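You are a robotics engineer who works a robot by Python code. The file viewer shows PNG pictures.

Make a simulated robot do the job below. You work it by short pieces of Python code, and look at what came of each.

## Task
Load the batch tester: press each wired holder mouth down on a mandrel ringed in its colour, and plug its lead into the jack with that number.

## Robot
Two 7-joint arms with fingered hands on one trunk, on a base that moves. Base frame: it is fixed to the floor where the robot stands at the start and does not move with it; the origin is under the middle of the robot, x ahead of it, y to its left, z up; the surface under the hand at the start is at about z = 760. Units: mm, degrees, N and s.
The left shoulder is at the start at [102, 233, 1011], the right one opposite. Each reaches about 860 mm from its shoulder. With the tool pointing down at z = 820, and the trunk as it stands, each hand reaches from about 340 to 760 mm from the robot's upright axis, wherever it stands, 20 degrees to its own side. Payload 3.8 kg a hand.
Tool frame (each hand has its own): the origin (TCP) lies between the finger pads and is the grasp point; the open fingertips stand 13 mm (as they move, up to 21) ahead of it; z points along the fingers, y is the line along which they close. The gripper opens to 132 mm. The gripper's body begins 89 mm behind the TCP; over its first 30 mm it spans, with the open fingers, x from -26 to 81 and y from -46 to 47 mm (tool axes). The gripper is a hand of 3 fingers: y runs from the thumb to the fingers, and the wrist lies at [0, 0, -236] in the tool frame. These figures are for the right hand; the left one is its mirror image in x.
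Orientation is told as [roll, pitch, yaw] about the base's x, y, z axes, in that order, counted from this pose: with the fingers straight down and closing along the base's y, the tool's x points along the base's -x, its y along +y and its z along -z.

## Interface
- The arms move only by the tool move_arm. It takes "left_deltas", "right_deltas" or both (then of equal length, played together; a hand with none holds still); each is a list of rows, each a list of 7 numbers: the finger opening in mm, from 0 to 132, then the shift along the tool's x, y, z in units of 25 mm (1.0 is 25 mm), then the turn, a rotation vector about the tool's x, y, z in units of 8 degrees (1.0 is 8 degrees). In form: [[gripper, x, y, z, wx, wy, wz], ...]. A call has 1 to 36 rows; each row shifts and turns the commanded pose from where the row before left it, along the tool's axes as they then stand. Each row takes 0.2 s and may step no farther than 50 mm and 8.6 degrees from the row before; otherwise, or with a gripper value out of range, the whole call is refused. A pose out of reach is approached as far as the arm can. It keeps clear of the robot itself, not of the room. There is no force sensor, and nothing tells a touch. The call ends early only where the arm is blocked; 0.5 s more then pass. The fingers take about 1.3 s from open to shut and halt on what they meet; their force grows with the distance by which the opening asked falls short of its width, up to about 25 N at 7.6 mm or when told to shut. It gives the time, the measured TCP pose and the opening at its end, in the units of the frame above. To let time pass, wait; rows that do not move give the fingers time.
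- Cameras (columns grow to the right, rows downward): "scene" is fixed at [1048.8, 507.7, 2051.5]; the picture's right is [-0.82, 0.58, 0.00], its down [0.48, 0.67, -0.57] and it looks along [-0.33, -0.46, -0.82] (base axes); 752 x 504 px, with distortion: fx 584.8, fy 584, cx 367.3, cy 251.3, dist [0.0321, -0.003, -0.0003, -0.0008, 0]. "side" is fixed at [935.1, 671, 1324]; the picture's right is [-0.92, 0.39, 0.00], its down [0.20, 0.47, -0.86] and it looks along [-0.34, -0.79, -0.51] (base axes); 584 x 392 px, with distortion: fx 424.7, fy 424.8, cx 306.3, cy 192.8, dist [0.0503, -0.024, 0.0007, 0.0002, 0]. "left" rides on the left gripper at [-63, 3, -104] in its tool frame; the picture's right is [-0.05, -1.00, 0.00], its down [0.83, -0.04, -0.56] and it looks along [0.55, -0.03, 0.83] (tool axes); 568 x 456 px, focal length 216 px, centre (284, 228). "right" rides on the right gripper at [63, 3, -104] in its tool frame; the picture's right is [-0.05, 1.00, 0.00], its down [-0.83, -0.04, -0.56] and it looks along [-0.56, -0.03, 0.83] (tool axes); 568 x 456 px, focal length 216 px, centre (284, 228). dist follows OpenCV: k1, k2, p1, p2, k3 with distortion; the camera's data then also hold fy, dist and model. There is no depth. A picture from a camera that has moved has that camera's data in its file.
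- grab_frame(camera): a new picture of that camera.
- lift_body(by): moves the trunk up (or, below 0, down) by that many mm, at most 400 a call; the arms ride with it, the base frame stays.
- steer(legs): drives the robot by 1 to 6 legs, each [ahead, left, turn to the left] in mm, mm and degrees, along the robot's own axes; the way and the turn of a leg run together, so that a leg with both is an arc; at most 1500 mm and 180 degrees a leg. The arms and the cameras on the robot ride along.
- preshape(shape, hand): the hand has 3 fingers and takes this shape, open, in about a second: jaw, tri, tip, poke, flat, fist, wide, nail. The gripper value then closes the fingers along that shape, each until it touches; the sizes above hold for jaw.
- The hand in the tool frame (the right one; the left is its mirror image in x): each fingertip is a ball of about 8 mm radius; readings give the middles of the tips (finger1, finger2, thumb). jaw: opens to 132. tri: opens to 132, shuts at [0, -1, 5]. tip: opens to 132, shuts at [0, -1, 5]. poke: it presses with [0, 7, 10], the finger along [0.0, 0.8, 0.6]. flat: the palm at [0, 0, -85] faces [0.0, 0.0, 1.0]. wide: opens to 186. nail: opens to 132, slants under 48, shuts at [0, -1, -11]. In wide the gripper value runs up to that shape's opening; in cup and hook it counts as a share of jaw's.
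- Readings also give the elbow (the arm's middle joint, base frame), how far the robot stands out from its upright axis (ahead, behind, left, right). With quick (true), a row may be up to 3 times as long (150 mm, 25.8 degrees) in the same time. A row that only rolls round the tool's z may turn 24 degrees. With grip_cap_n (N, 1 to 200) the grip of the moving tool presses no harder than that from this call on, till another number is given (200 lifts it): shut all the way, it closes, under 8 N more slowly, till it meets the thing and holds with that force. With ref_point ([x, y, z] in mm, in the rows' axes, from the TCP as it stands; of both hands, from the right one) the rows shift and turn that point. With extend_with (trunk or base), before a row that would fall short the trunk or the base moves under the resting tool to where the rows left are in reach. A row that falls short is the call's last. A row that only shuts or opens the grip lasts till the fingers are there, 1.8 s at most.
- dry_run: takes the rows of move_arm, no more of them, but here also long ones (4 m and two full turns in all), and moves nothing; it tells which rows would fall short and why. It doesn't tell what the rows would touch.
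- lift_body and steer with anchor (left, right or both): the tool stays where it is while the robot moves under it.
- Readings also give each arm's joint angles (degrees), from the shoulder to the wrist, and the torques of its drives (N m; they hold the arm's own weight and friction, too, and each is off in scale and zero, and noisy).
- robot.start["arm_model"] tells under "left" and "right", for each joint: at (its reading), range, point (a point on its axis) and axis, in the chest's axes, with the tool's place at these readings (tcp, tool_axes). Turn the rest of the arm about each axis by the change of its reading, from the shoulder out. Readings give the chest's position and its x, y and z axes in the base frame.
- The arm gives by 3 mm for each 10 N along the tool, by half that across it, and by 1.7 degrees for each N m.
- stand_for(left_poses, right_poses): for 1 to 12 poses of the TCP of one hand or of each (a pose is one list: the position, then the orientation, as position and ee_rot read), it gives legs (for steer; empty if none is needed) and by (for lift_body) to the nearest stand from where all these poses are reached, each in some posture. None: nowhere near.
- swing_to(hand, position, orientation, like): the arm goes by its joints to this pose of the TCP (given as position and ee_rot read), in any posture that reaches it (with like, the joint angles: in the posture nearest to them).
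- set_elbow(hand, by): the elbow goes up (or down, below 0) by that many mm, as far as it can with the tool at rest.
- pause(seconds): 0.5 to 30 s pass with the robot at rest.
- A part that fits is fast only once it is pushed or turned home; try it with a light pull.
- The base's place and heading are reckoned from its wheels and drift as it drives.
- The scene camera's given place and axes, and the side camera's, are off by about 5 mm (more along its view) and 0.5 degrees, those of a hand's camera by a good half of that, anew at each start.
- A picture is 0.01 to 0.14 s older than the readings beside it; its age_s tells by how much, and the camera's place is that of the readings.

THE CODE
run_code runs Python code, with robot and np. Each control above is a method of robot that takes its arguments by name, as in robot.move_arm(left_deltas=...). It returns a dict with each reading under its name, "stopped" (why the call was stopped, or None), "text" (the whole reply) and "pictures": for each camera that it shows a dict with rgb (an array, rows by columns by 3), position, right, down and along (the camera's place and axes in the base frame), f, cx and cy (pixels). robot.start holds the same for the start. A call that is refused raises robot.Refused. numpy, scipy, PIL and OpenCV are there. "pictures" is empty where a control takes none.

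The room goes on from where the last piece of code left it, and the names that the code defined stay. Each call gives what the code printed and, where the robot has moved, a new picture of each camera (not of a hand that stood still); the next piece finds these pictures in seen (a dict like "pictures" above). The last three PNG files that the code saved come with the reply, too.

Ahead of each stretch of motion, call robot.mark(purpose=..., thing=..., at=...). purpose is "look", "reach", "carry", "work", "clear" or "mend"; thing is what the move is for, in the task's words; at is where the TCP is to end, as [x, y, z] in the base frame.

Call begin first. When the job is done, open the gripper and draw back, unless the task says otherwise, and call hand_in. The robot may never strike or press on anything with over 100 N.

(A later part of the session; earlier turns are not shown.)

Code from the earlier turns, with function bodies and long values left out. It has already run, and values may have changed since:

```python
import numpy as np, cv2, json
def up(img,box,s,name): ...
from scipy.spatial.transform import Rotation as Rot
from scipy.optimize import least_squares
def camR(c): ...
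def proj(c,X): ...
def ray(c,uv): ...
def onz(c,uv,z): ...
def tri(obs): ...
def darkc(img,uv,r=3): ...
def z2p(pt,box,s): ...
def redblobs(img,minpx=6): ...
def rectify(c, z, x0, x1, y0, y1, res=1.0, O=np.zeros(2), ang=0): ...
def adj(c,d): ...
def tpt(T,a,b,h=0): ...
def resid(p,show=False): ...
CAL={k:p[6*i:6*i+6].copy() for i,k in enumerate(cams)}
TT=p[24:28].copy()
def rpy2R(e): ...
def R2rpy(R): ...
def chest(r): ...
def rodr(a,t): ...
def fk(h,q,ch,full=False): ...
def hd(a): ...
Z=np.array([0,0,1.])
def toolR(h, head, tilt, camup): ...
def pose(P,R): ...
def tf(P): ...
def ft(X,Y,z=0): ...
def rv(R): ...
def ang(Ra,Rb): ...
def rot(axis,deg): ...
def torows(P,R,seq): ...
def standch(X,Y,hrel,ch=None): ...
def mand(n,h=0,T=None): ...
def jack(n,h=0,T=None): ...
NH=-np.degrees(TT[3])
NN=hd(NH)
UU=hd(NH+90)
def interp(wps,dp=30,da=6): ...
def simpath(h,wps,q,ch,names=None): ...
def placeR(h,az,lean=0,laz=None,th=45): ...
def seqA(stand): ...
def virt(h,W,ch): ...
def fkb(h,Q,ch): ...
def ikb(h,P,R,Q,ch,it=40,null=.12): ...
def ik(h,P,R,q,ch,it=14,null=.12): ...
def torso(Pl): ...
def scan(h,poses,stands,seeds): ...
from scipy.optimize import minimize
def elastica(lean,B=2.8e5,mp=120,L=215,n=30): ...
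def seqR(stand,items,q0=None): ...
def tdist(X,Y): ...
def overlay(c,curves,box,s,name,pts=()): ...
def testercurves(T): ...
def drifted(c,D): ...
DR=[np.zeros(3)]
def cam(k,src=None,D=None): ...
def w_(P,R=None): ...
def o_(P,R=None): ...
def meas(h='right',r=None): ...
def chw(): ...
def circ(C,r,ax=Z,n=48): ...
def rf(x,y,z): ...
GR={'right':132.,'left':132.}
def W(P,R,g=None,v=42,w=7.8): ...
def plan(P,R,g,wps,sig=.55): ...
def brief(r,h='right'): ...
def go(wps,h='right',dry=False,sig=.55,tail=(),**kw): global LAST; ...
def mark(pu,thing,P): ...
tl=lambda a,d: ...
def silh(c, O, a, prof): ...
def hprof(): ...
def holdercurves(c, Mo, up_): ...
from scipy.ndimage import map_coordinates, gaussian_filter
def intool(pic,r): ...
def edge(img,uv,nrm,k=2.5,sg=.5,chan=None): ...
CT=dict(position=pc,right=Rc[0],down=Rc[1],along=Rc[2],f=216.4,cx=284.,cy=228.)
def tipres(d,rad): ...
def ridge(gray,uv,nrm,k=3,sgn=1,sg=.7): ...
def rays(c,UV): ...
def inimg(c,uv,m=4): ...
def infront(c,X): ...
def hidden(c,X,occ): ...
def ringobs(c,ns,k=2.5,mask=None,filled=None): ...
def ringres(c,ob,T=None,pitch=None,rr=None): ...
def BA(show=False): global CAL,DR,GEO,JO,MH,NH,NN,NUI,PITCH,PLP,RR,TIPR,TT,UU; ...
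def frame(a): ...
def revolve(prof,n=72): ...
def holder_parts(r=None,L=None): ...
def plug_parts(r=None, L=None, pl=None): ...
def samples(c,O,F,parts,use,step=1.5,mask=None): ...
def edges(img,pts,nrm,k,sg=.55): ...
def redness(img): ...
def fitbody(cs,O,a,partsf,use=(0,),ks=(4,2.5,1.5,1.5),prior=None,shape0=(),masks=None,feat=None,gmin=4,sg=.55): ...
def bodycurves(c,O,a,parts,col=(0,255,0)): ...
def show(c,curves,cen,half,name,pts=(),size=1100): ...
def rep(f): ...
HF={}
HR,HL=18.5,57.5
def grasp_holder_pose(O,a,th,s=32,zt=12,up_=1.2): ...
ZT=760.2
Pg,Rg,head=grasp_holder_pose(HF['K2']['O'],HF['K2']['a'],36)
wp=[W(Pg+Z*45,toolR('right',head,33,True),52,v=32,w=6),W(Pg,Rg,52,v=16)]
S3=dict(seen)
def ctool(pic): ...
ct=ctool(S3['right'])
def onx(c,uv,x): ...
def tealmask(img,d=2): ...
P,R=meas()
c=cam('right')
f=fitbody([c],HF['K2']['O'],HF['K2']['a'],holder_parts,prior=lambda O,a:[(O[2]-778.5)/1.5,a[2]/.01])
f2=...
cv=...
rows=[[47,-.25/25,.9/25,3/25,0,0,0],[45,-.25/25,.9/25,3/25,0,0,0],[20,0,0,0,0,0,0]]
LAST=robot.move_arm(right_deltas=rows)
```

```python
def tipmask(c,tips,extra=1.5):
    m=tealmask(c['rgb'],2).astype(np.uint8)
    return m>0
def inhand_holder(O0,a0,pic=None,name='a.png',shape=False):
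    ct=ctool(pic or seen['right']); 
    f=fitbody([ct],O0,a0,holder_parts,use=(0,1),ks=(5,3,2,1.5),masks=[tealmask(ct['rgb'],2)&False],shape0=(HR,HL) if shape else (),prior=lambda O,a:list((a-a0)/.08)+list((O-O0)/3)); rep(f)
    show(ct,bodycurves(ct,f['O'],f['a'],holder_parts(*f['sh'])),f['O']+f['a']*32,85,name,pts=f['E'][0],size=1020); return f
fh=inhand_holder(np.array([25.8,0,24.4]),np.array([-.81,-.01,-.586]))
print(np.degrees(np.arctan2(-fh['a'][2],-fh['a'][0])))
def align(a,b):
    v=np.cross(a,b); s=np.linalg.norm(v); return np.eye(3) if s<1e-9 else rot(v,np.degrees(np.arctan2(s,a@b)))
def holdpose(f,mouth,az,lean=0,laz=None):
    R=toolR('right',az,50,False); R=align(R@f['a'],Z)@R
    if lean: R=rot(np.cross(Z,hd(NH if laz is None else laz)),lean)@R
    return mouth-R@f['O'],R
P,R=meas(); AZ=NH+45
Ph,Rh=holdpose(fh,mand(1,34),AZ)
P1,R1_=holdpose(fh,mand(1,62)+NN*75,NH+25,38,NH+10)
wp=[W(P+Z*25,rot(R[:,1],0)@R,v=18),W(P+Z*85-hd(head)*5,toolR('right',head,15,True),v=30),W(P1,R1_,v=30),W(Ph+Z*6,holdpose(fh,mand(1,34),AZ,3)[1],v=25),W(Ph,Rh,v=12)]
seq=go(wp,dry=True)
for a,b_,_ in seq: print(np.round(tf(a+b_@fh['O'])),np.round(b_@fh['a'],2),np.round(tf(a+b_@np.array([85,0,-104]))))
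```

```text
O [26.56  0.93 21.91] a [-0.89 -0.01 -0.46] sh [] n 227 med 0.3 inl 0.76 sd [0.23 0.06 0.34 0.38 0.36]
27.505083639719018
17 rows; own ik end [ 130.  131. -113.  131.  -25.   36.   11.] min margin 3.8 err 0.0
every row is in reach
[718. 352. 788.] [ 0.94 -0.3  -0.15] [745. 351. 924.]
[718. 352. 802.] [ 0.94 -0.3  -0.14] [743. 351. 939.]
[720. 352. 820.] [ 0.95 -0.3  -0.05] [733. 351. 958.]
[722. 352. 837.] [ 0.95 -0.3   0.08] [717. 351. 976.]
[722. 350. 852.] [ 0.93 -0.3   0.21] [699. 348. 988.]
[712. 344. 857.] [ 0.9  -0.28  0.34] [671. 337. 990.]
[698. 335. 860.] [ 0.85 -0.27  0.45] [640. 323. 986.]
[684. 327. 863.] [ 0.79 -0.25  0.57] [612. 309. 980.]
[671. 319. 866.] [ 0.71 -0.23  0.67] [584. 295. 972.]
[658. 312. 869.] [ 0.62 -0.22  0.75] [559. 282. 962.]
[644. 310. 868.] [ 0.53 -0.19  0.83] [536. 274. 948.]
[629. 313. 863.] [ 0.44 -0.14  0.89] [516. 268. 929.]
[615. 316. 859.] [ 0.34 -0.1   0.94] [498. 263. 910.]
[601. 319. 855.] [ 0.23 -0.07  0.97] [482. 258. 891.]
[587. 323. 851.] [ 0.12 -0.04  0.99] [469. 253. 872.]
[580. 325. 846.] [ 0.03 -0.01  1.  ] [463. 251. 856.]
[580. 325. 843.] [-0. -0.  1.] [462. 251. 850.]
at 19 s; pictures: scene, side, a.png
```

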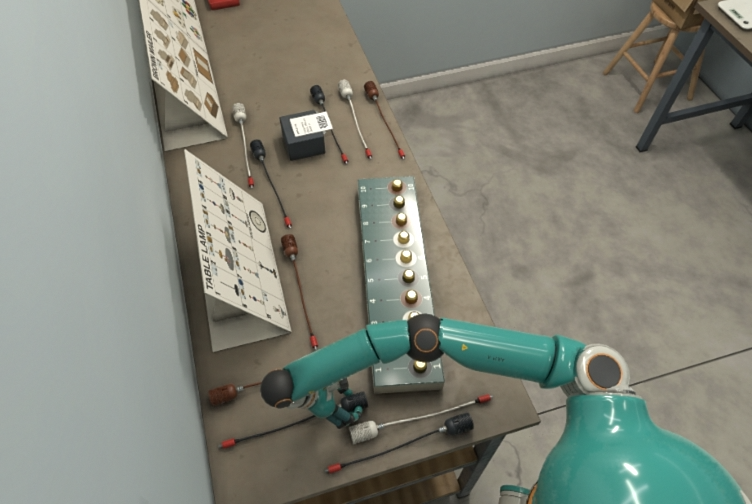

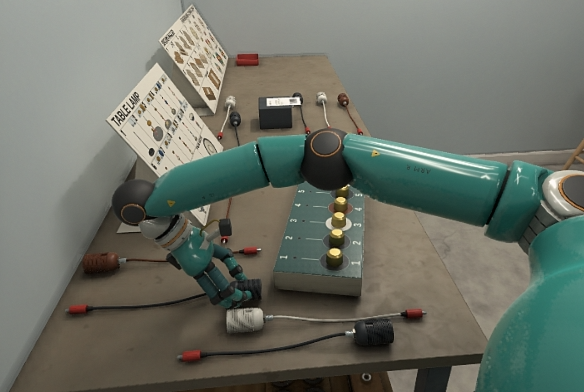

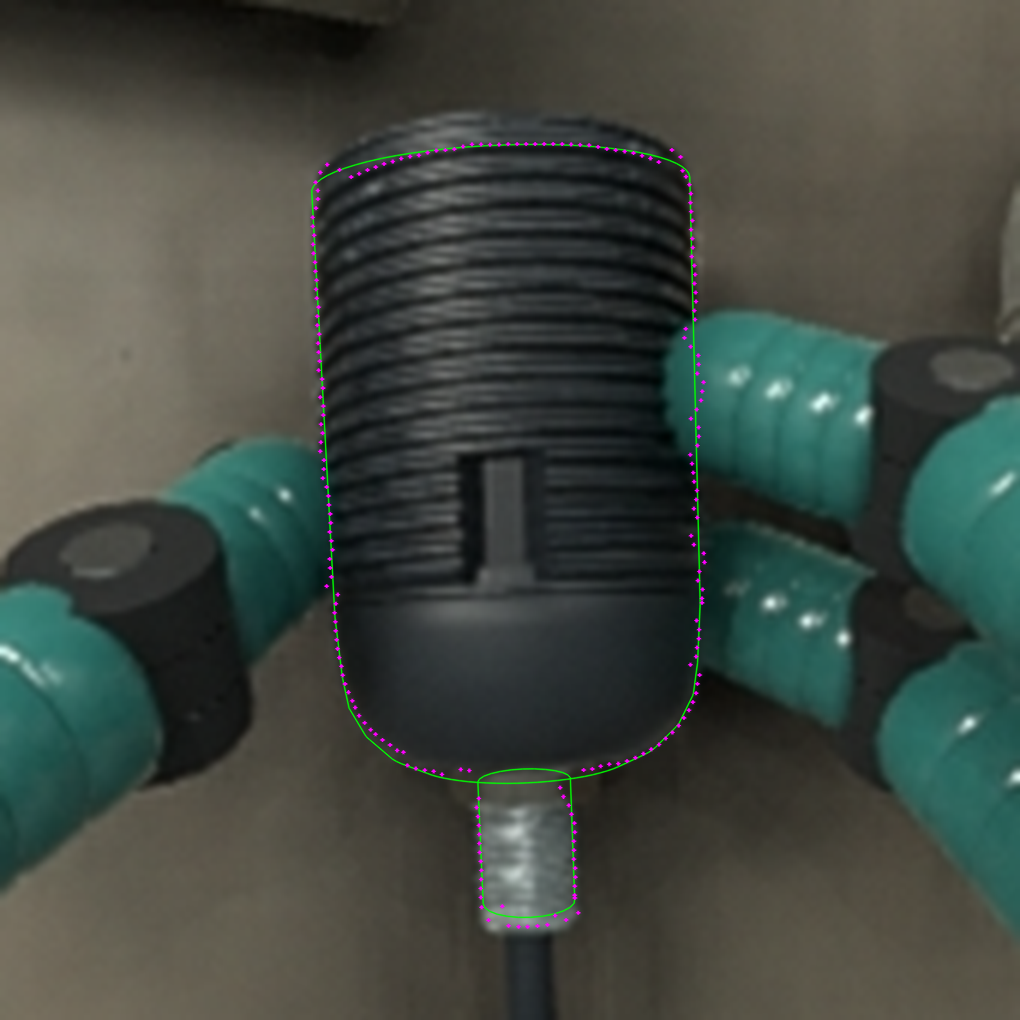

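```python
HS=[18.6,57.5,17.9,11.,73.,4.8]
def holder_parts(*sh):
    r,L,r2,rc,Ln,rn=sh if len(sh) else HS
    return [revolve([(0,r-.3),(1.5,r),(41,r)]+[(L-rc+rc*np.sin(x),r2-rc+rc*np.cos(x)) for x in np.linspace(0,1.57,8)]),revolve([(L+3,rn),(Ln,rn)],24)]
def fitbody(cs,O,a,partsf,use=(0,),ks=(4,2.5,1.5,1.5),prior=None,shape0=(),masks=None,feat=None,gmin=3,sgs=None,extra=None):
    O=np.array(O,float); a=np.array(a,float); a/=np.linalg.norm(a); sh=np.array(shape0,float); masks=masks or [None]*len(cs); sgs=sgs or [.55]*len(ks)
    imgs=[(feat(c['rgb']) if feat else c['rgb'].astype(float)) for c in cs]
    for k,sg in zip(ks,sgs):
        F=frame(a); parts=partsf(*sh); D=[]
        for c,m,img in zip(cs,masks,imgs):
            S=samples(c,O,F,parts,use,mask=m)
            if not S: D.append(([],np.zeros((0,2)),np.zeros((0,2)))); continue
            N=np.array([s[5] for s in S]); E,g=edges(img,np.array([s[4] for s in S]),N,k,sg); ok=g>gmin*.55/sg
            D.append(([s for s,o in zip(S,ok) if o],E[ok],N[ok]))
        def un(x):
            F2=F@Rot.from_rotvec(np.r_[np.radians(x[3:5]),0]).as_matrix(); return O+x[:3],F2,sh+x[5:]
        BB=lambda pp,S: np.array([pp[j][i0]*(1-t)+pp[j][i1]*t for j,i0,i1,t,_,_ in S])
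        B0=[BB(parts,d[0]) for d in D]
        def f(x):
            O2,F2,sh2=un(x); pp=partsf(*sh2) if len(sh) else None; r=[]
            for c,(S,E,N),b0 in zip(cs,D,B0):
                if not S: continue
                B=b0 if pp is None else BB(pp,S); r.append(((E-proj(c,O2+B@F2.T))*N).sum(1)/.5)
            return np.concatenate(r+[np.array(prior(O2,F2[:,2]),float) if prior else [],x*.02])
        n=sum(len(d[0]) for d in D)
        def loss(z):
            o=np.array([np.log1p(z),1/(1+z),-1/(1+z)**2]); o[:,n:]=np.array([z[n:],np.ones(len(z)-n),np.zeros(len(z)-n)]); return o
        s=least_squares(f,np.zeros(5+len(sh)),loss=loss,f_scale=max(1.2,k*.6),max_nfev=25); O,F2,sh=un(s.x); a=F2[:,2]
    cov=np.linalg.pinv(s.jac.T@s.jac)
    return dict(O=O,a=a,sh=sh,n=n,med=np.median(np.abs(s.fun[:n]))*.5,inl=(np.abs(s.fun[:n])<1.5).mean(),sd=np.sqrt(np.diag(cov)),E=[d[1] for d in D])
KS=dict(ks=(6,4,2.5,1.5,1.2),sgs=(1.8,1.5,1.1,.7,.6))
c3=cam('right',S3)
f=fitbody([c3],[789.6,116.5,779],[.95,-.3,0],holder_parts,use=(0,1),shape0=HS,prior=lambda O,a:[(O[2]-779)/.2,a[2]/.002],**KS); rep(f)
show(c3,bodycurves(c3,f['O'],f['a'],holder_parts(*f['sh'])),f['O']+f['a']*32,85,'b.png',pts=f['E'][0])
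HS=list(f['sh'])
def inhand_holder(O0,a0,pic=None,name='a.png',sa=.05,mask=None):
    ct=ctool(pic or seen['right']); a0=np.array(a0)/np.linalg.norm(a0)
    f=fitbody([ct],O0,a0,holder_parts,use=(0,1),masks=[mask],prior=lambda O,a:list((a-a0)/sa)+list((O+32*a-O0-32*a0)/1.5),**KS); rep(f)
    print('theta',np.degrees(np.arctan2(-f['a'][2],-f['a'][0])).round(1),'G',f['O']+32*f['a'])
    show(ct,bodycurves(ct,f['O'],f['a'],holder_parts()),f['O']+f['a']*32,90,name,pts=f['E'][0],size=1080); return f
fh=inhand_holder(np.array([25.8,0,24.4]),np.array([-.81,-.01,-.586]))
```

```text
O [789.45 116.56 778.99] a [ 0.95 -0.3   0.  ] sh [18.66 58.29 16.98 12.24 73.26  4.54] n 241 med 0.26 inl 0.88 sd [0.11 0.06 0.2  0.11 0.1  0.05 0.2  0.26 0.72 0.19 0.07]
O [25.72  0.95 24.9 ] a [-0.8  -0.01 -0.6 ] sh [] n 253 med 0.37 inl 0.81 sd [0.18 0.06 0.28 0.37 0.44]
theta 36.8 G [0.11 0.79 5.72]
at 19 s; pictures: b.png, a.png
```

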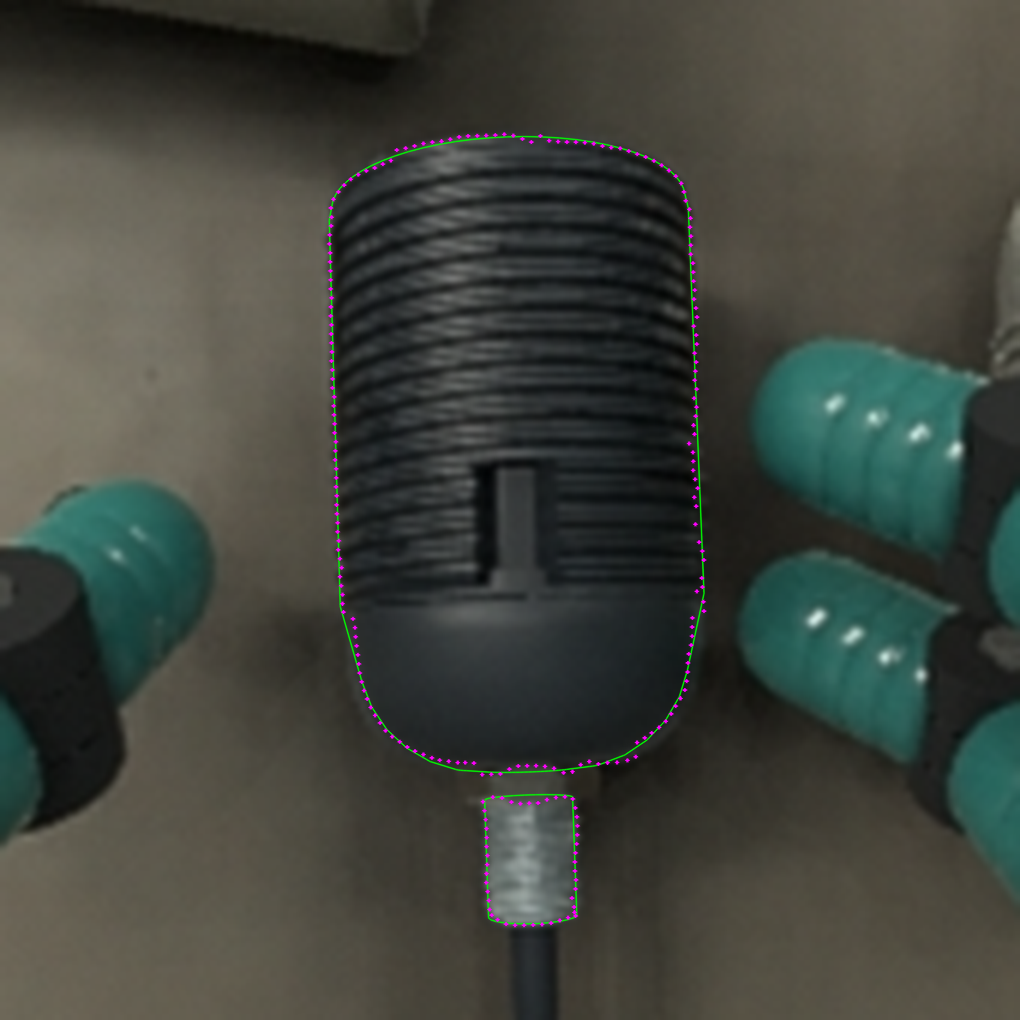

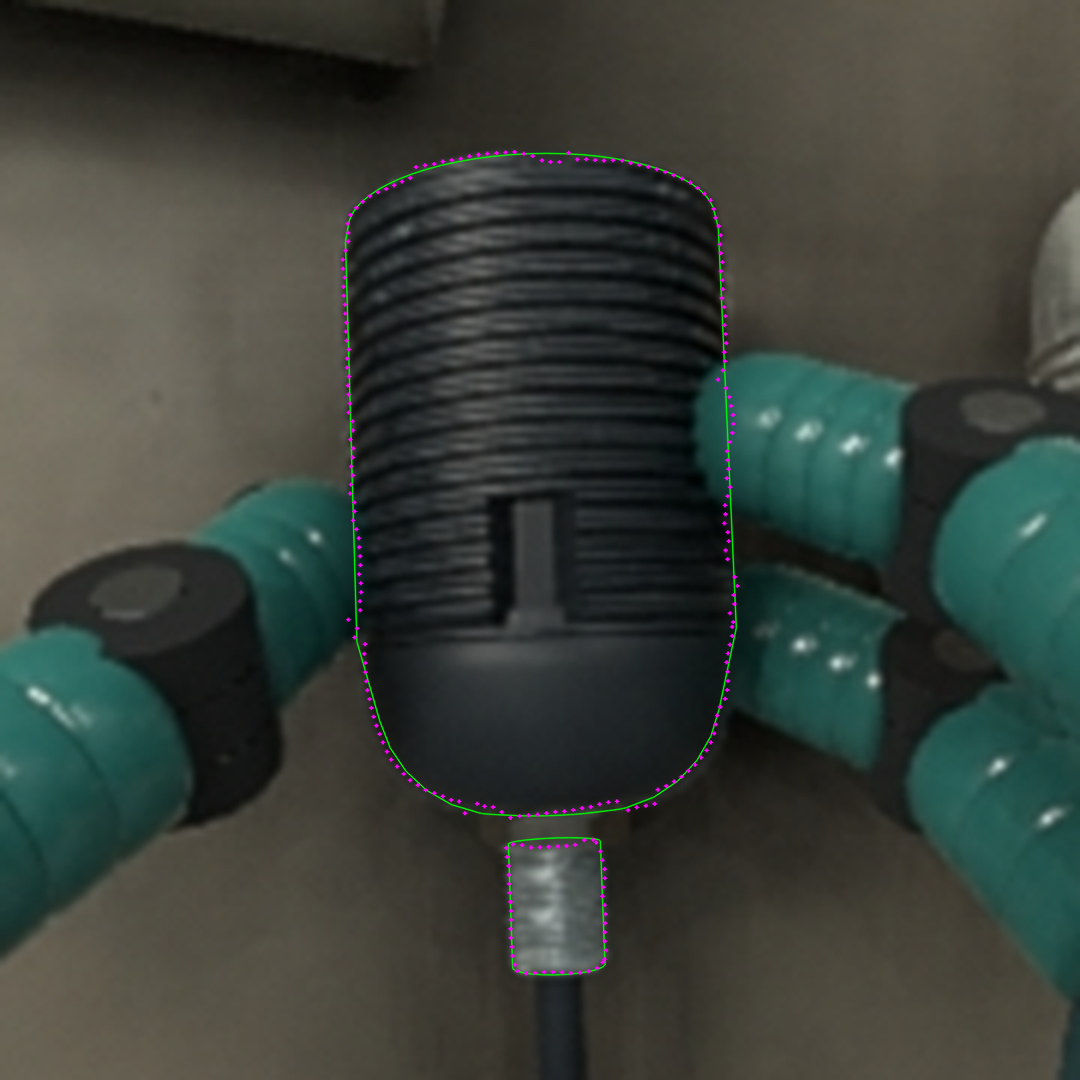

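```python
HS=[18.66,58.3,17.9,12.6,73.3,4.55]; MH=22
Ph,Rh=holdpose(fh,mand(1,34),AZ)
P1,R1_=holdpose(fh,mand(1,58)+NN*70,NH+25,36,NH+10)
wp=[W(P+Z*25,R,v=18),W(P+Z*85,toolR('right',head,15,True),v=30),W(P1,R1_,v=30),W(Ph+Z*7,holdpose(fh,mand(1,34),AZ,3)[1],v=22),W(Ph,Rh,v=10)]
mark('carry','black wired holder to mandrel 1',Ph); go(wp); print(LAST['right_fingertips'],LAST['right_joint torques'],LAST['right_elbow'])
```

```text
t 22.9 P [645.3 134.3 877.2] grip 30.9 q [ 138  130 -111  132  -46   42   36] stopped None
  rows 16 off [-1.2  1.7 -1.8] [-0.21 -0.19  0.09]
[[11.7, 23.0, 4.8], [-12.0, 24.6, 5.1], [0.0, -21.7, 3.9]] [2.6, -2.71, 6.07, -0.3, 0.4, -0.45, 0.08] [180.6, 225.3, 1050.9]
at 23 s; pictures: scene, right, side
```

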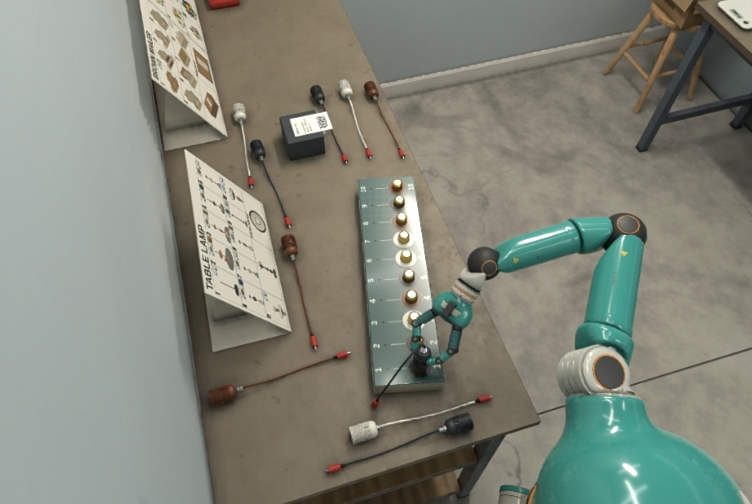

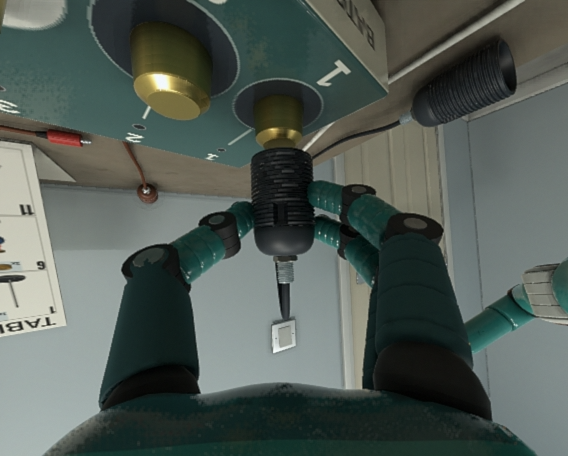

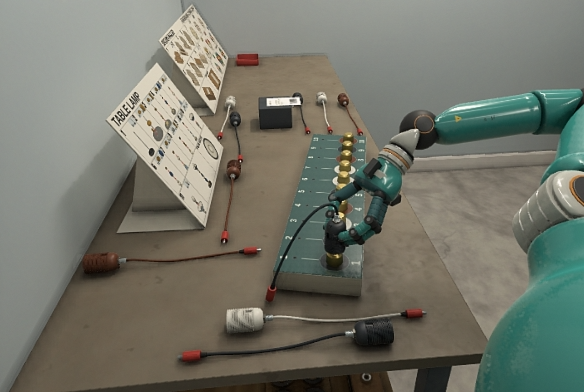

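```python
S4=dict(seen); R4=LAST
def tl_(X): d=np.array(X)-mand(1); return np.array([d@NN,d@UU,d[2]])
up(seen['scene']['rgb'],(350,300,470,430),8,'b.png'); up(seen['side']['rgb'],(245,170,385,320),7,'c.png')
fh2=inhand_holder(fh['O'],fh['a'])
for k in ('scene','side'): print([(c_.round(1),a_) for c_,a_ in redblobs(seen[k]['rgb'],4)])
```

```text
O [24.32  0.65 26.81] a [-0.78 -0.   -0.63] sh [] n 250 med 0.26 inl 0.85 sd [0.2  0.07 0.28 0.33 0.45]
theta 38.8 G [-0.61  0.63  6.74]
[(array([218.4,   0.9]), np.int32(54)), (array([368., 152.]), np.int32(13)), (array([400.8, 152. ]), np.int32(13)), (array([344., 157.]), np.int32(13)), (array([250.4, 180.7]), np.int32(16)), (array([287.3, 220.5]), np.int32(17)), (array([313.4, 340.5]), np.int32(30)), (array([341.6, 353.9]), np.int32(25)), (array([333.9, 467.2]), np.int32(38))]
[(array([239.5, 156.5]), np.int32(4)), (array([224.5, 234.5]), np.int32(22)), (array([250.5, 248.6]), np.int32(13)), (array([190.9, 353.4]), np.int32(57))]
at 23 s; pictures: b.png, c.png, a.png
```

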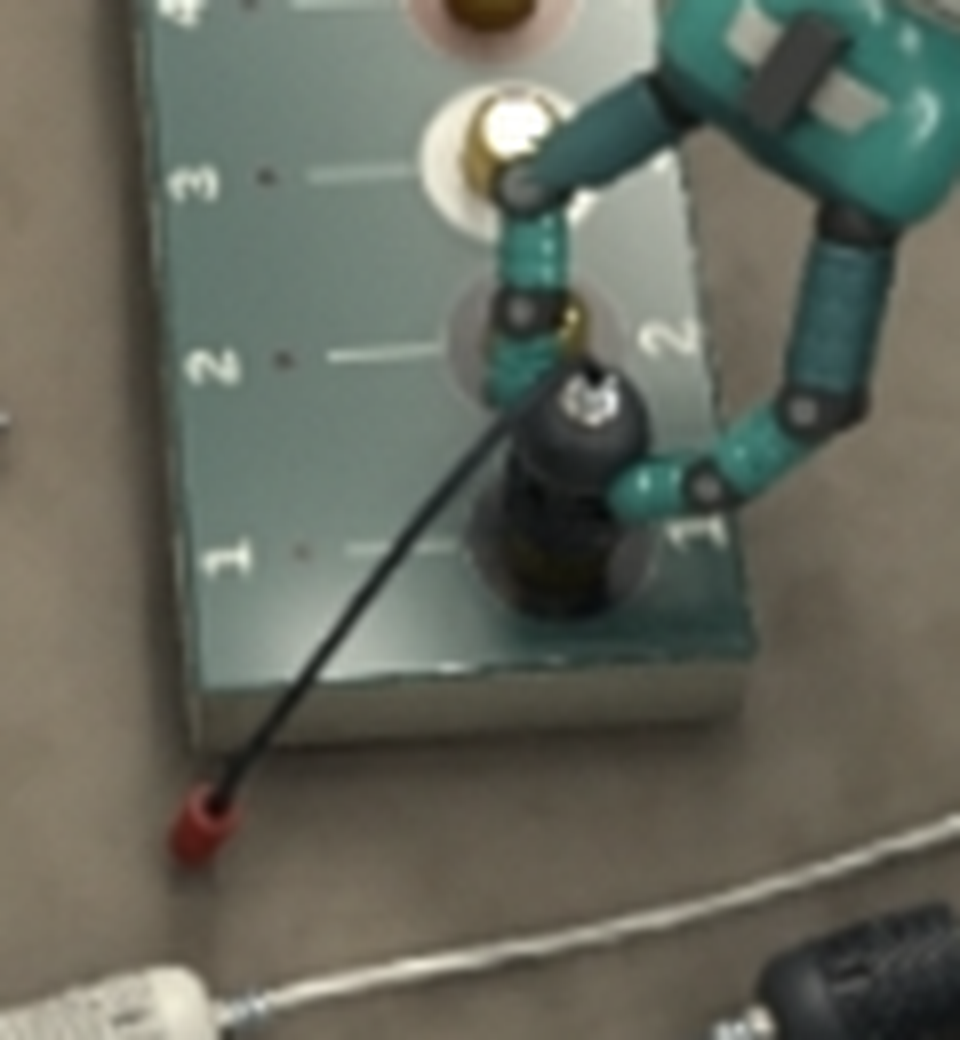

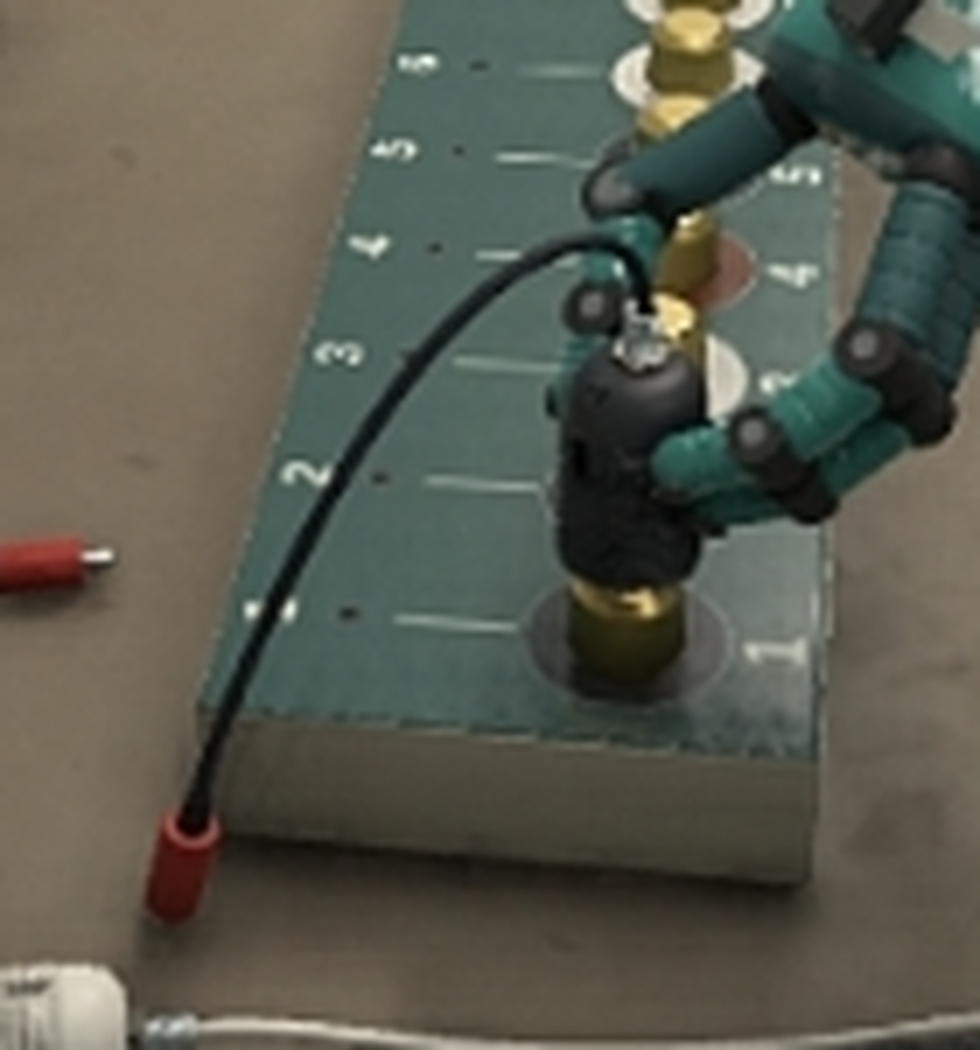

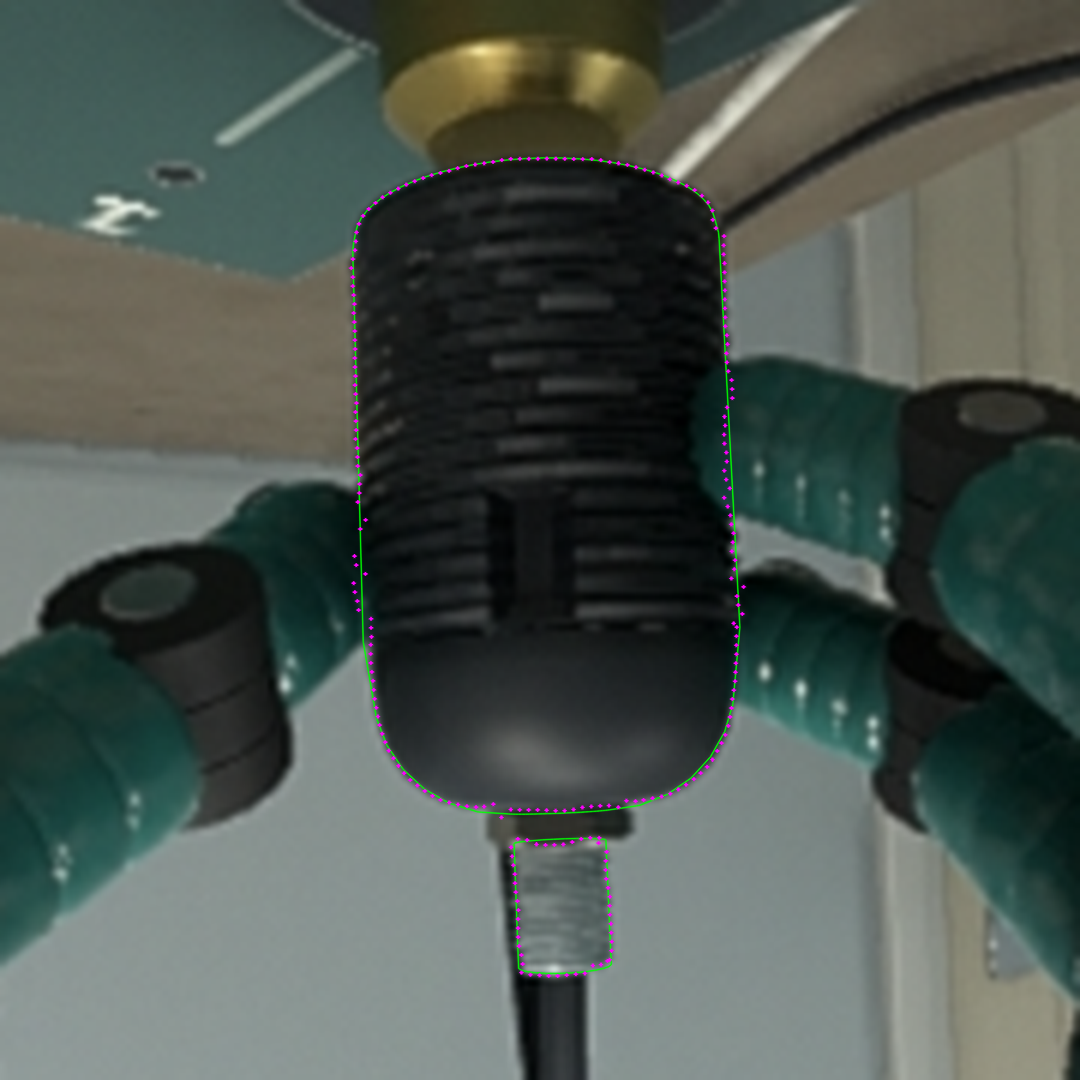

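```python
def shifted(c,d):
    R=camR(c); R2=Rot.from_rotvec(np.radians(d[3:6])).as_matrix()@R
    o=dict(c); o['position']=c['position']+R.T@d[:3]; o['right'],o['down'],o['along']=R2; return o
def jackobs(c,ns,k=2.5,mask=None):
    img=c['rgb'].astype(float); ob=[]
    for n in ns:
        C=jack(n)
        if not infront(c,C): continue
        uv=proj(c,C)[0]
        if not inimg(c,uv,9) or (mask is not None and mask[int(uv[1]),int(uv[0])]): continue
        e=proj(c,circ(C,3.1)); rad=np.linalg.norm(e-uv,axis=1)
        if rad.min()<.9: continue
        # best match of a dark ellipse against its surround
        g=img.mean(2); t=np.linspace(0,2*np.pi,16,endpoint=False)
        inn=np.concatenate([proj(c,circ(C,r_,n=12))[:-1] for r_ in (.8,1.7,2.6)])-uv; out=np.concatenate([proj(c,circ(C,r_,n=16))[:-1] for r_ in (3.7,4.4)])-uv
        def sc(d): 
            f=lambda o: map_coordinates(g,[uv[1]+d[1]+o[:,1],uv[0]+d[0]+o[:,0]],order=1,mode='nearest')
            a,b_=f(inn),f(out); return a.mean()-b_.mean()+.5*a.std()
        ds=[(x,y) for x in np.arange(-k,k+.1,.5) for y in np.arange(-k,k+.1,.5)]; d0=ds[int(np.argmin([sc(d) for d in ds]))]
        s=minimize(sc,d0,method='Nelder-Mead',options=dict(xatol=.02,fatol=.01,initial_simplex=np.array(d0)+np.array([[0,0],[.4,0],[0,.4]])))
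        if s.fun<-12: ob.append((n,uv+s.x))
    return ob
def regtester(c,rings,jacks=(),mask=None,sp=1.2,sr=.15,verbose=True,ks=(5,2.5,1.5)):
    d=np.zeros(6)
    for k in ks:
        c2=shifted(c,d); ob=ringobs(c2,rings,k,mask); jo=jackobs(c2,jacks,k,mask)
        def f(d):
            c2=shifted(c,d); r=[ringres(c2,ob)/.5]+[(proj(c2,jack(n))[0]-uv)/.25 for n,uv in jo]
            return np.concatenate(r+[d/np.array([sp]*3+[sr]*3)])
        n=len(ob)+2*len(jo)
        def loss(z):
            o=np.array([np.log1p(z),1/(1+z),-1/(1+z)**2]); o[:,n:]=np.array([z[n:],np.ones(len(z)-n),np.zeros(len(z)-n)]); return o
        s=least_squares(f,d,loss=loss,f_scale=max(1.2,k*.8)); d=s.x
    c2=shifted(c,d); c2['obs']=[o[2] for o in ob]+[uv for n,uv in jo]; c2['ob']=ob; c2['jo']=jo
    if verbose: print('reg: shift',(c2['position']-c['position']),'rot',d[3:],'n',len(ob),[j[0] for j in jo],'med',np.median(np.abs(s.fun[:max(n,1)])).round(2)*.5,'jack res',s.fun[len(ob):n]*.25)
    return c2
def toolpose(c):
    ct=adj(CT,CAL['right']); R=camR(c).T@camR(ct); return c['position']-R@ct['position'],R
c4=regtester(cam('right'),[1,2,3],[1,2]); Pv,Rv=toolpose(c4); P,R=meas(); print('tcp by picture - reading',Pv-P,np.degrees(rv(Rv@R.T)))
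Mo=Pv+Rv@fh2['O']; print('mouth',tl_(Mo),'axis',Rv@fh2['a'])
f=fitbody([c4,cam('side'),cam('scene')],Mo,Rv@fh2['a'],holder_parts,use=(0,1),ks=(2,1.5,1.2)); rep(f); print('joint: mouth',tl_(f['O']),Rv.T@f['a'])
f=fitbody([cam('side'),cam('scene')],Mo,Rv@fh2['a'],holder_parts,use=(0,1),ks=(2,1.5,1.2)); rep(f); print('fixed: mouth',tl_(f['O']),Rv.T@f['a'])
pb=tri([(cam('scene'),z2p((203,828),(350,300),8)),(cam('side'),z2p((183,868),(245,170),7))]); print(pb,tl_(pb[0]))
pr=tri([(cam('scene'),z2p((216,803),(350,300),8)),(cam('side'),z2p((193,826),(245,170),7))]); print(pr,tl_(pr[0]))
fp=fitbody([cam('side'),cam('scene')],2*pb[0]-pr[0],pr[0]-pb[0],plug_parts,ks=(2,1.5,1),feat=redness,gmin=6); rep(fp); print(tl_(fp['O']))
def mandrel_parts(r=15.,h1=17.,h2=22.,r2=10.): return [revolve([(0,r),(h1,r),(h2,r2)])]
cv=testercurves(TT)+bodycurves(c4,mand(2),Z,mandrel_parts())+bodycurves(c4,mand(1),Z,mandrel_parts())
overlay(c4,cv,(60,0,400,200),4,'a.png',pts=c4['obs'])
cs=cam('side'); overlay(cs,bodycurves(cs,Mo,Rv@fh2['a'],holder_parts())+bodycurves(cs,fp['O'],fp['a'],plug_parts()),(245,170,385,320),7,'c.png')
```

```text
reg: shift [ 0.8  -0.45  0.52] rot [ 0.04  0.07 -0.05] n 51 [1, 2] med 0.135 jack res [-0.05 -0.16  0.38 -0.22]
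tcp by picture - reading [-0.63 -0.79 -0.97] [ 0.03  0.11 -0.16]
mouth [-0.04  1.29 31.22] axis [-0.04 -0.    1.  ]
O [651.65 135.59 840.63] a [-0.04 -0.    1.  ] sh [] n 364 med 0.28 inl 0.83 sd [0.23 0.07 0.05 0.3  0.3 ]
joint: mouth [ 0.28  1.56 31.14] [-0.78 -0.   -0.63]
O [651.46 135.57 839.89] a [-0.02 -0.01  1.  ] sh [] n 112 med 0.21 inl 0.82 sd [0.41 0.62 0.63 1.01 0.43]
fixed: mouth [ 0.13  1.43 30.41] [-0.79 -0.01 -0.62]
(array([776.54, 138.37, 779.47]), [array([ 0.2, -0.1]), array([-0.2,  0.1])]) [106.43  67.4  -30.01]
(array([772.74, 138.29, 792.38]), [array([-0.,  0.]), array([ 0., -0.])]) [103.2   65.41 -17.11]
O [778.73 137.01 771.39] a [-0.24  0.1   0.96] sh [] n 28 med 0.2 inl 0.93 sd [0.73 1.19 1.67 8.16 3.72]
[109.01  67.35 -38.1 ]
at 23 s; pictures: a.png, c.png
```

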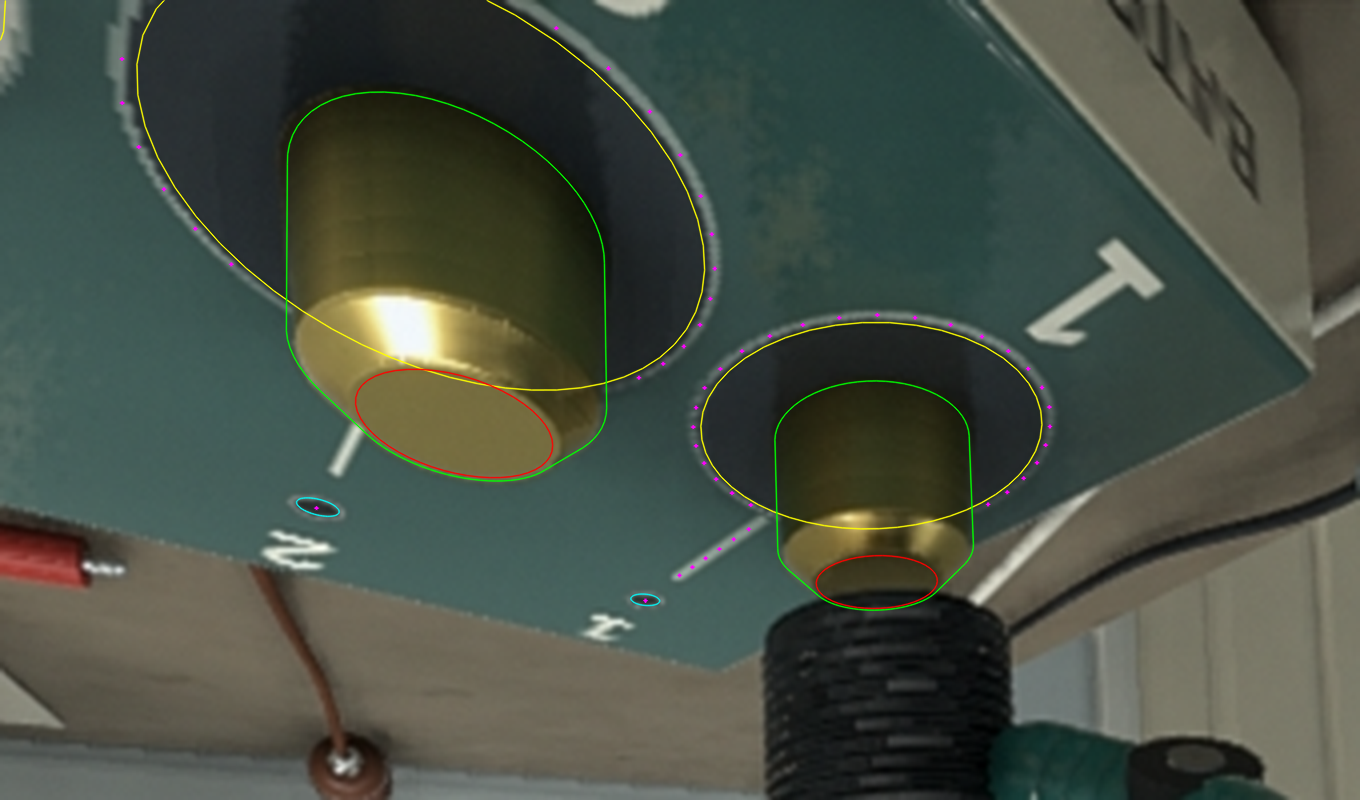

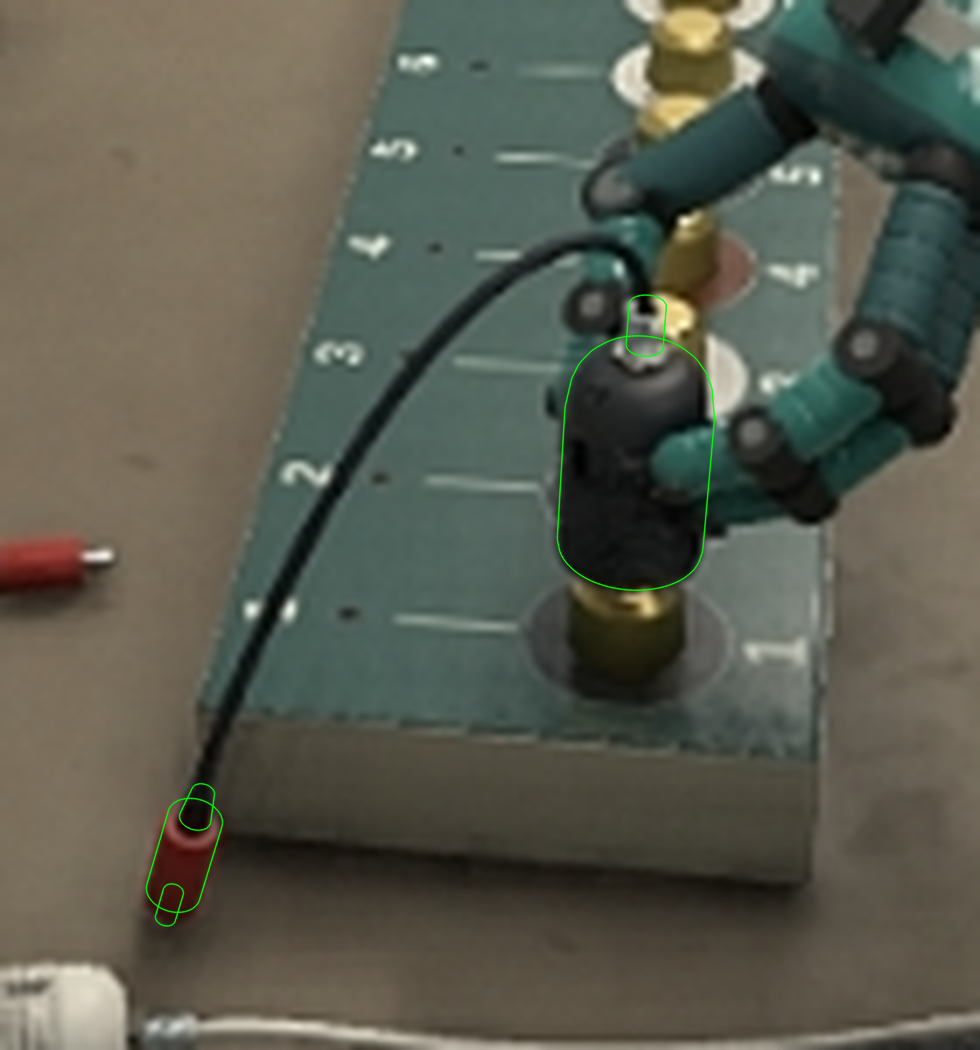

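```python
def gorel(Pv,Rv,wps,**kw):
    # waypoints are given for the tool pose (Pv,Rv) as the picture shows it
    P,R=meas(); A=R@Rv.T
    return go([dict(a,P=P+A@(a['P']-Pv),R=A@a['R']) for a in wps],**kw)
ah=fh2['a']+np.array([-.004,0,.005]); ah/=np.linalg.norm(ah); fh2['a']=ah
Rn=align(Rv@ah,Z)@Rv
mp=lambda n,hh,f,R: mand(n,hh)-R@f['O']
mark('work','press black holder on mandrel 1',mp(1,0,fh2,Rn))
T0=np.array(LAST['right_joint torques'])
gorel(Pv,Rv,[W(mp(1,24,fh2,Rn),Rn,v=6,w=2),W(mp(1,1,fh2,Rn),Rn,v=6)]); print(np.array(LAST['right_joint torques'])-T0,LAST['right_fingertips'])
def holder_state(n,f0,name='a.png',rings=None):
    c=regtester(cam('right'),rings or [k for k in (n-1,n,n+1,n+2) if 1<=k<=10],[k for k in (n,n+1) if k<=10]); Pv,Rv=toolpose(c)
    f=inhand_holder(f0['O'],f0['a'],name=name); print('mouth rel',np.array([(Pv+Rv@f['O']-mand(n))@e for e in (NN,UU,Z)]),'axis',np.degrees(np.array([(Rv@f['a'])@e for e in (NN,UU)])))
    return c,Pv,Rv,f
c,Pv,Rv,fh3=holder_state(1,fh2)
```

```text
t 24.6 P [645.5 131.8 849.7] grip 30.9 q [ 136  128 -114  132  -46   39   34] stopped None
  rows 7 off [-0.3 -1.3  2.5] [0.02 0.05 0.03]
[-2.37  0.31 -2.6  -0.03 -0.76  0.47 -0.14] [[11.8, 21.4, 4.1], [-12.0, 24.6, 5.1], [0.0, -21.7, 3.9]]
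reg: shift [ 0.8  -0.45  0.52] rot [ 0.04  0.07 -0.05] n 51 [1, 2] med 0.135 jack res [-0.05 -0.16  0.38 -0.22]
O [24.29  0.65 26.85] a [-0.78 -0.   -0.63] sh [] n 250 med 0.27 inl 0.85 sd [0.2  0.07 0.28 0.33 0.45]
theta 38.9 G [-0.62  0.63  6.75]
mouth rel [ 0.    1.32 31.21] axis [-1.8  -1.16]
at 25 s; pictures: scene, right, side, a.png
```

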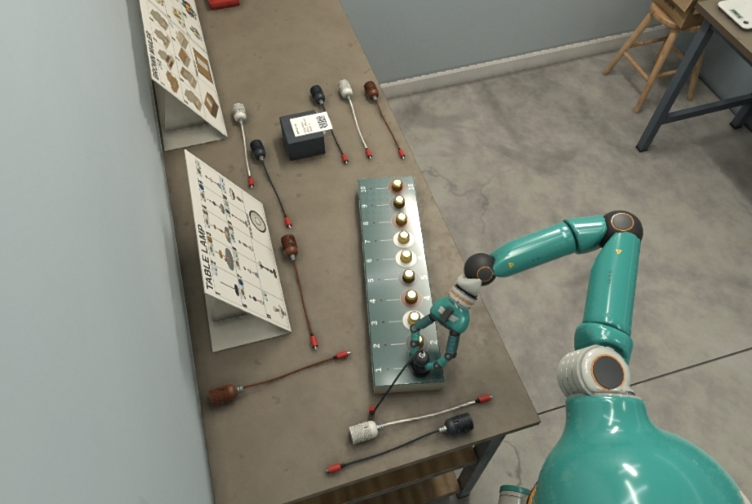

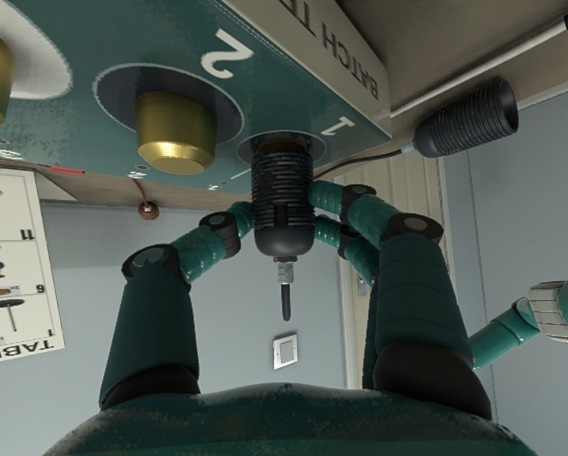

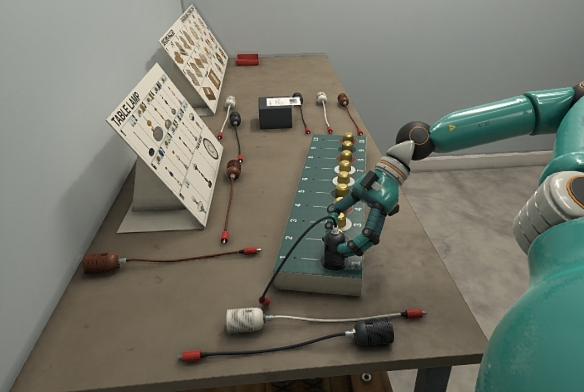

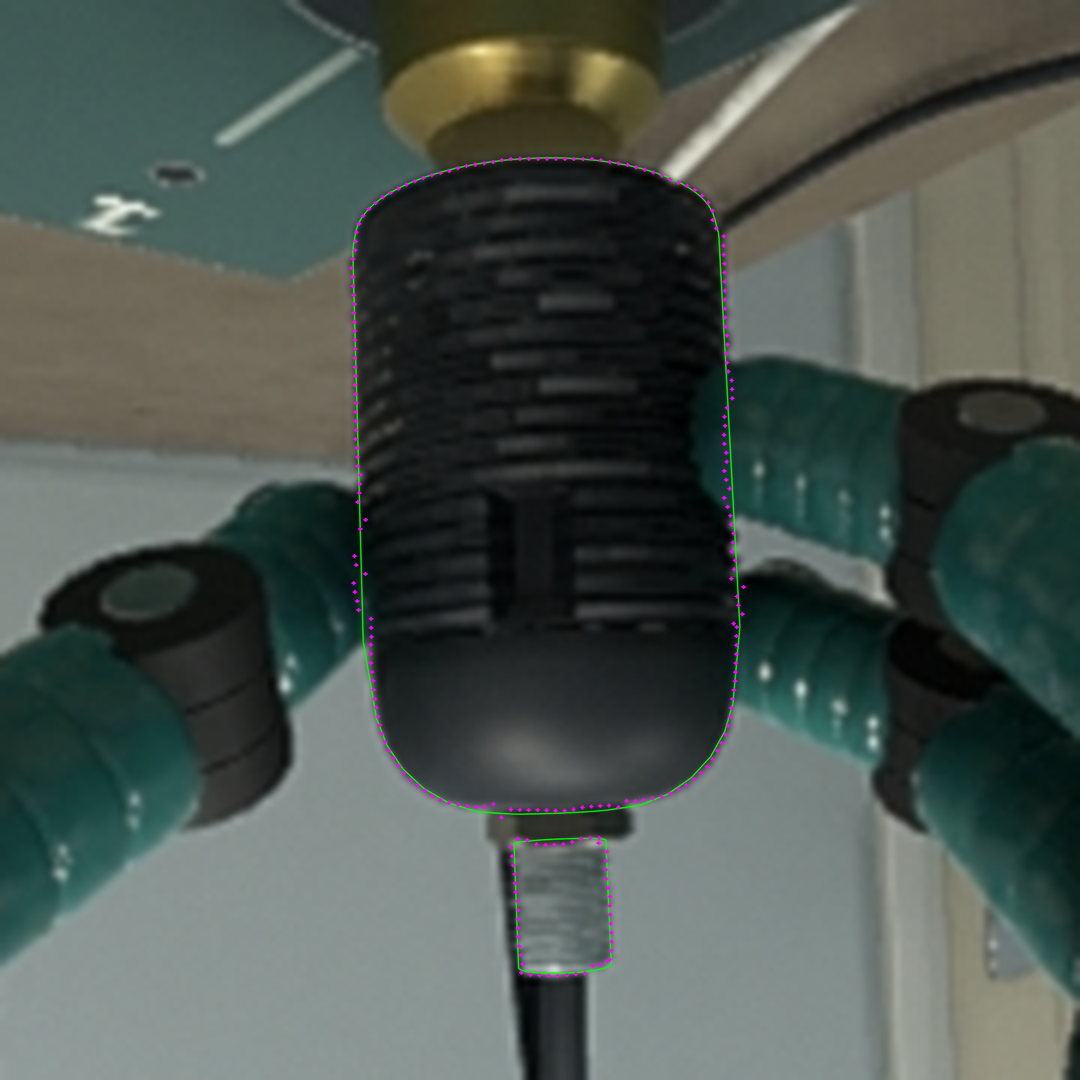

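```python
print(LAST['pictures'].keys())
PIC={}
def snap(*ks):
    for k in ks or ('right','scene','side'): PIC[k]=robot.grab_frame(camera=k)['pictures'][k]
def cam(k,src=None,D=None):
    c=adj((src or PIC)[k],CAL[k]); return drifted(c,DR[-1] if D is None else D) if k in('left','right') else c
_ih=inhand_holder
def inhand_holder(O0,a0,pic=None,**kw): return _ih(O0,a0,pic or PIC['right'],**kw)
snap()
c,Pv,Rv,fh3=holder_state(1,fh2)
overlay(c,testercurves(TT)+bodycurves(c,Pv+Rv@fh2['O'],Rv@fh2['a'],holder_parts()),(200,100,360,200),8,'b.png',pts=c['obs'])
up(PIC['side']['rgb'],(235,190,375,340),7,'c.png')
```

```text
dict_keys([])
reg: shift [ 0.12  0.17 -0.13] rot [ 0.    0.03 -0.13] n 57 [1, 2] med 0.13 jack res [-0.05 -0.3   0.29 -0.21]
O [23.83  0.88 24.92] a [-0.84 -0.01 -0.54] sh [] n 246 med 0.32 inl 0.76 sd [0.22 0.07 0.35 0.33 0.38]
theta 33.0 G [-3.02  0.72  7.51]
mouth rel [-1.04 -1.05  6.14] axis [3.93 3.64]
at 26 s; pictures: a.png, b.png, c.png
```

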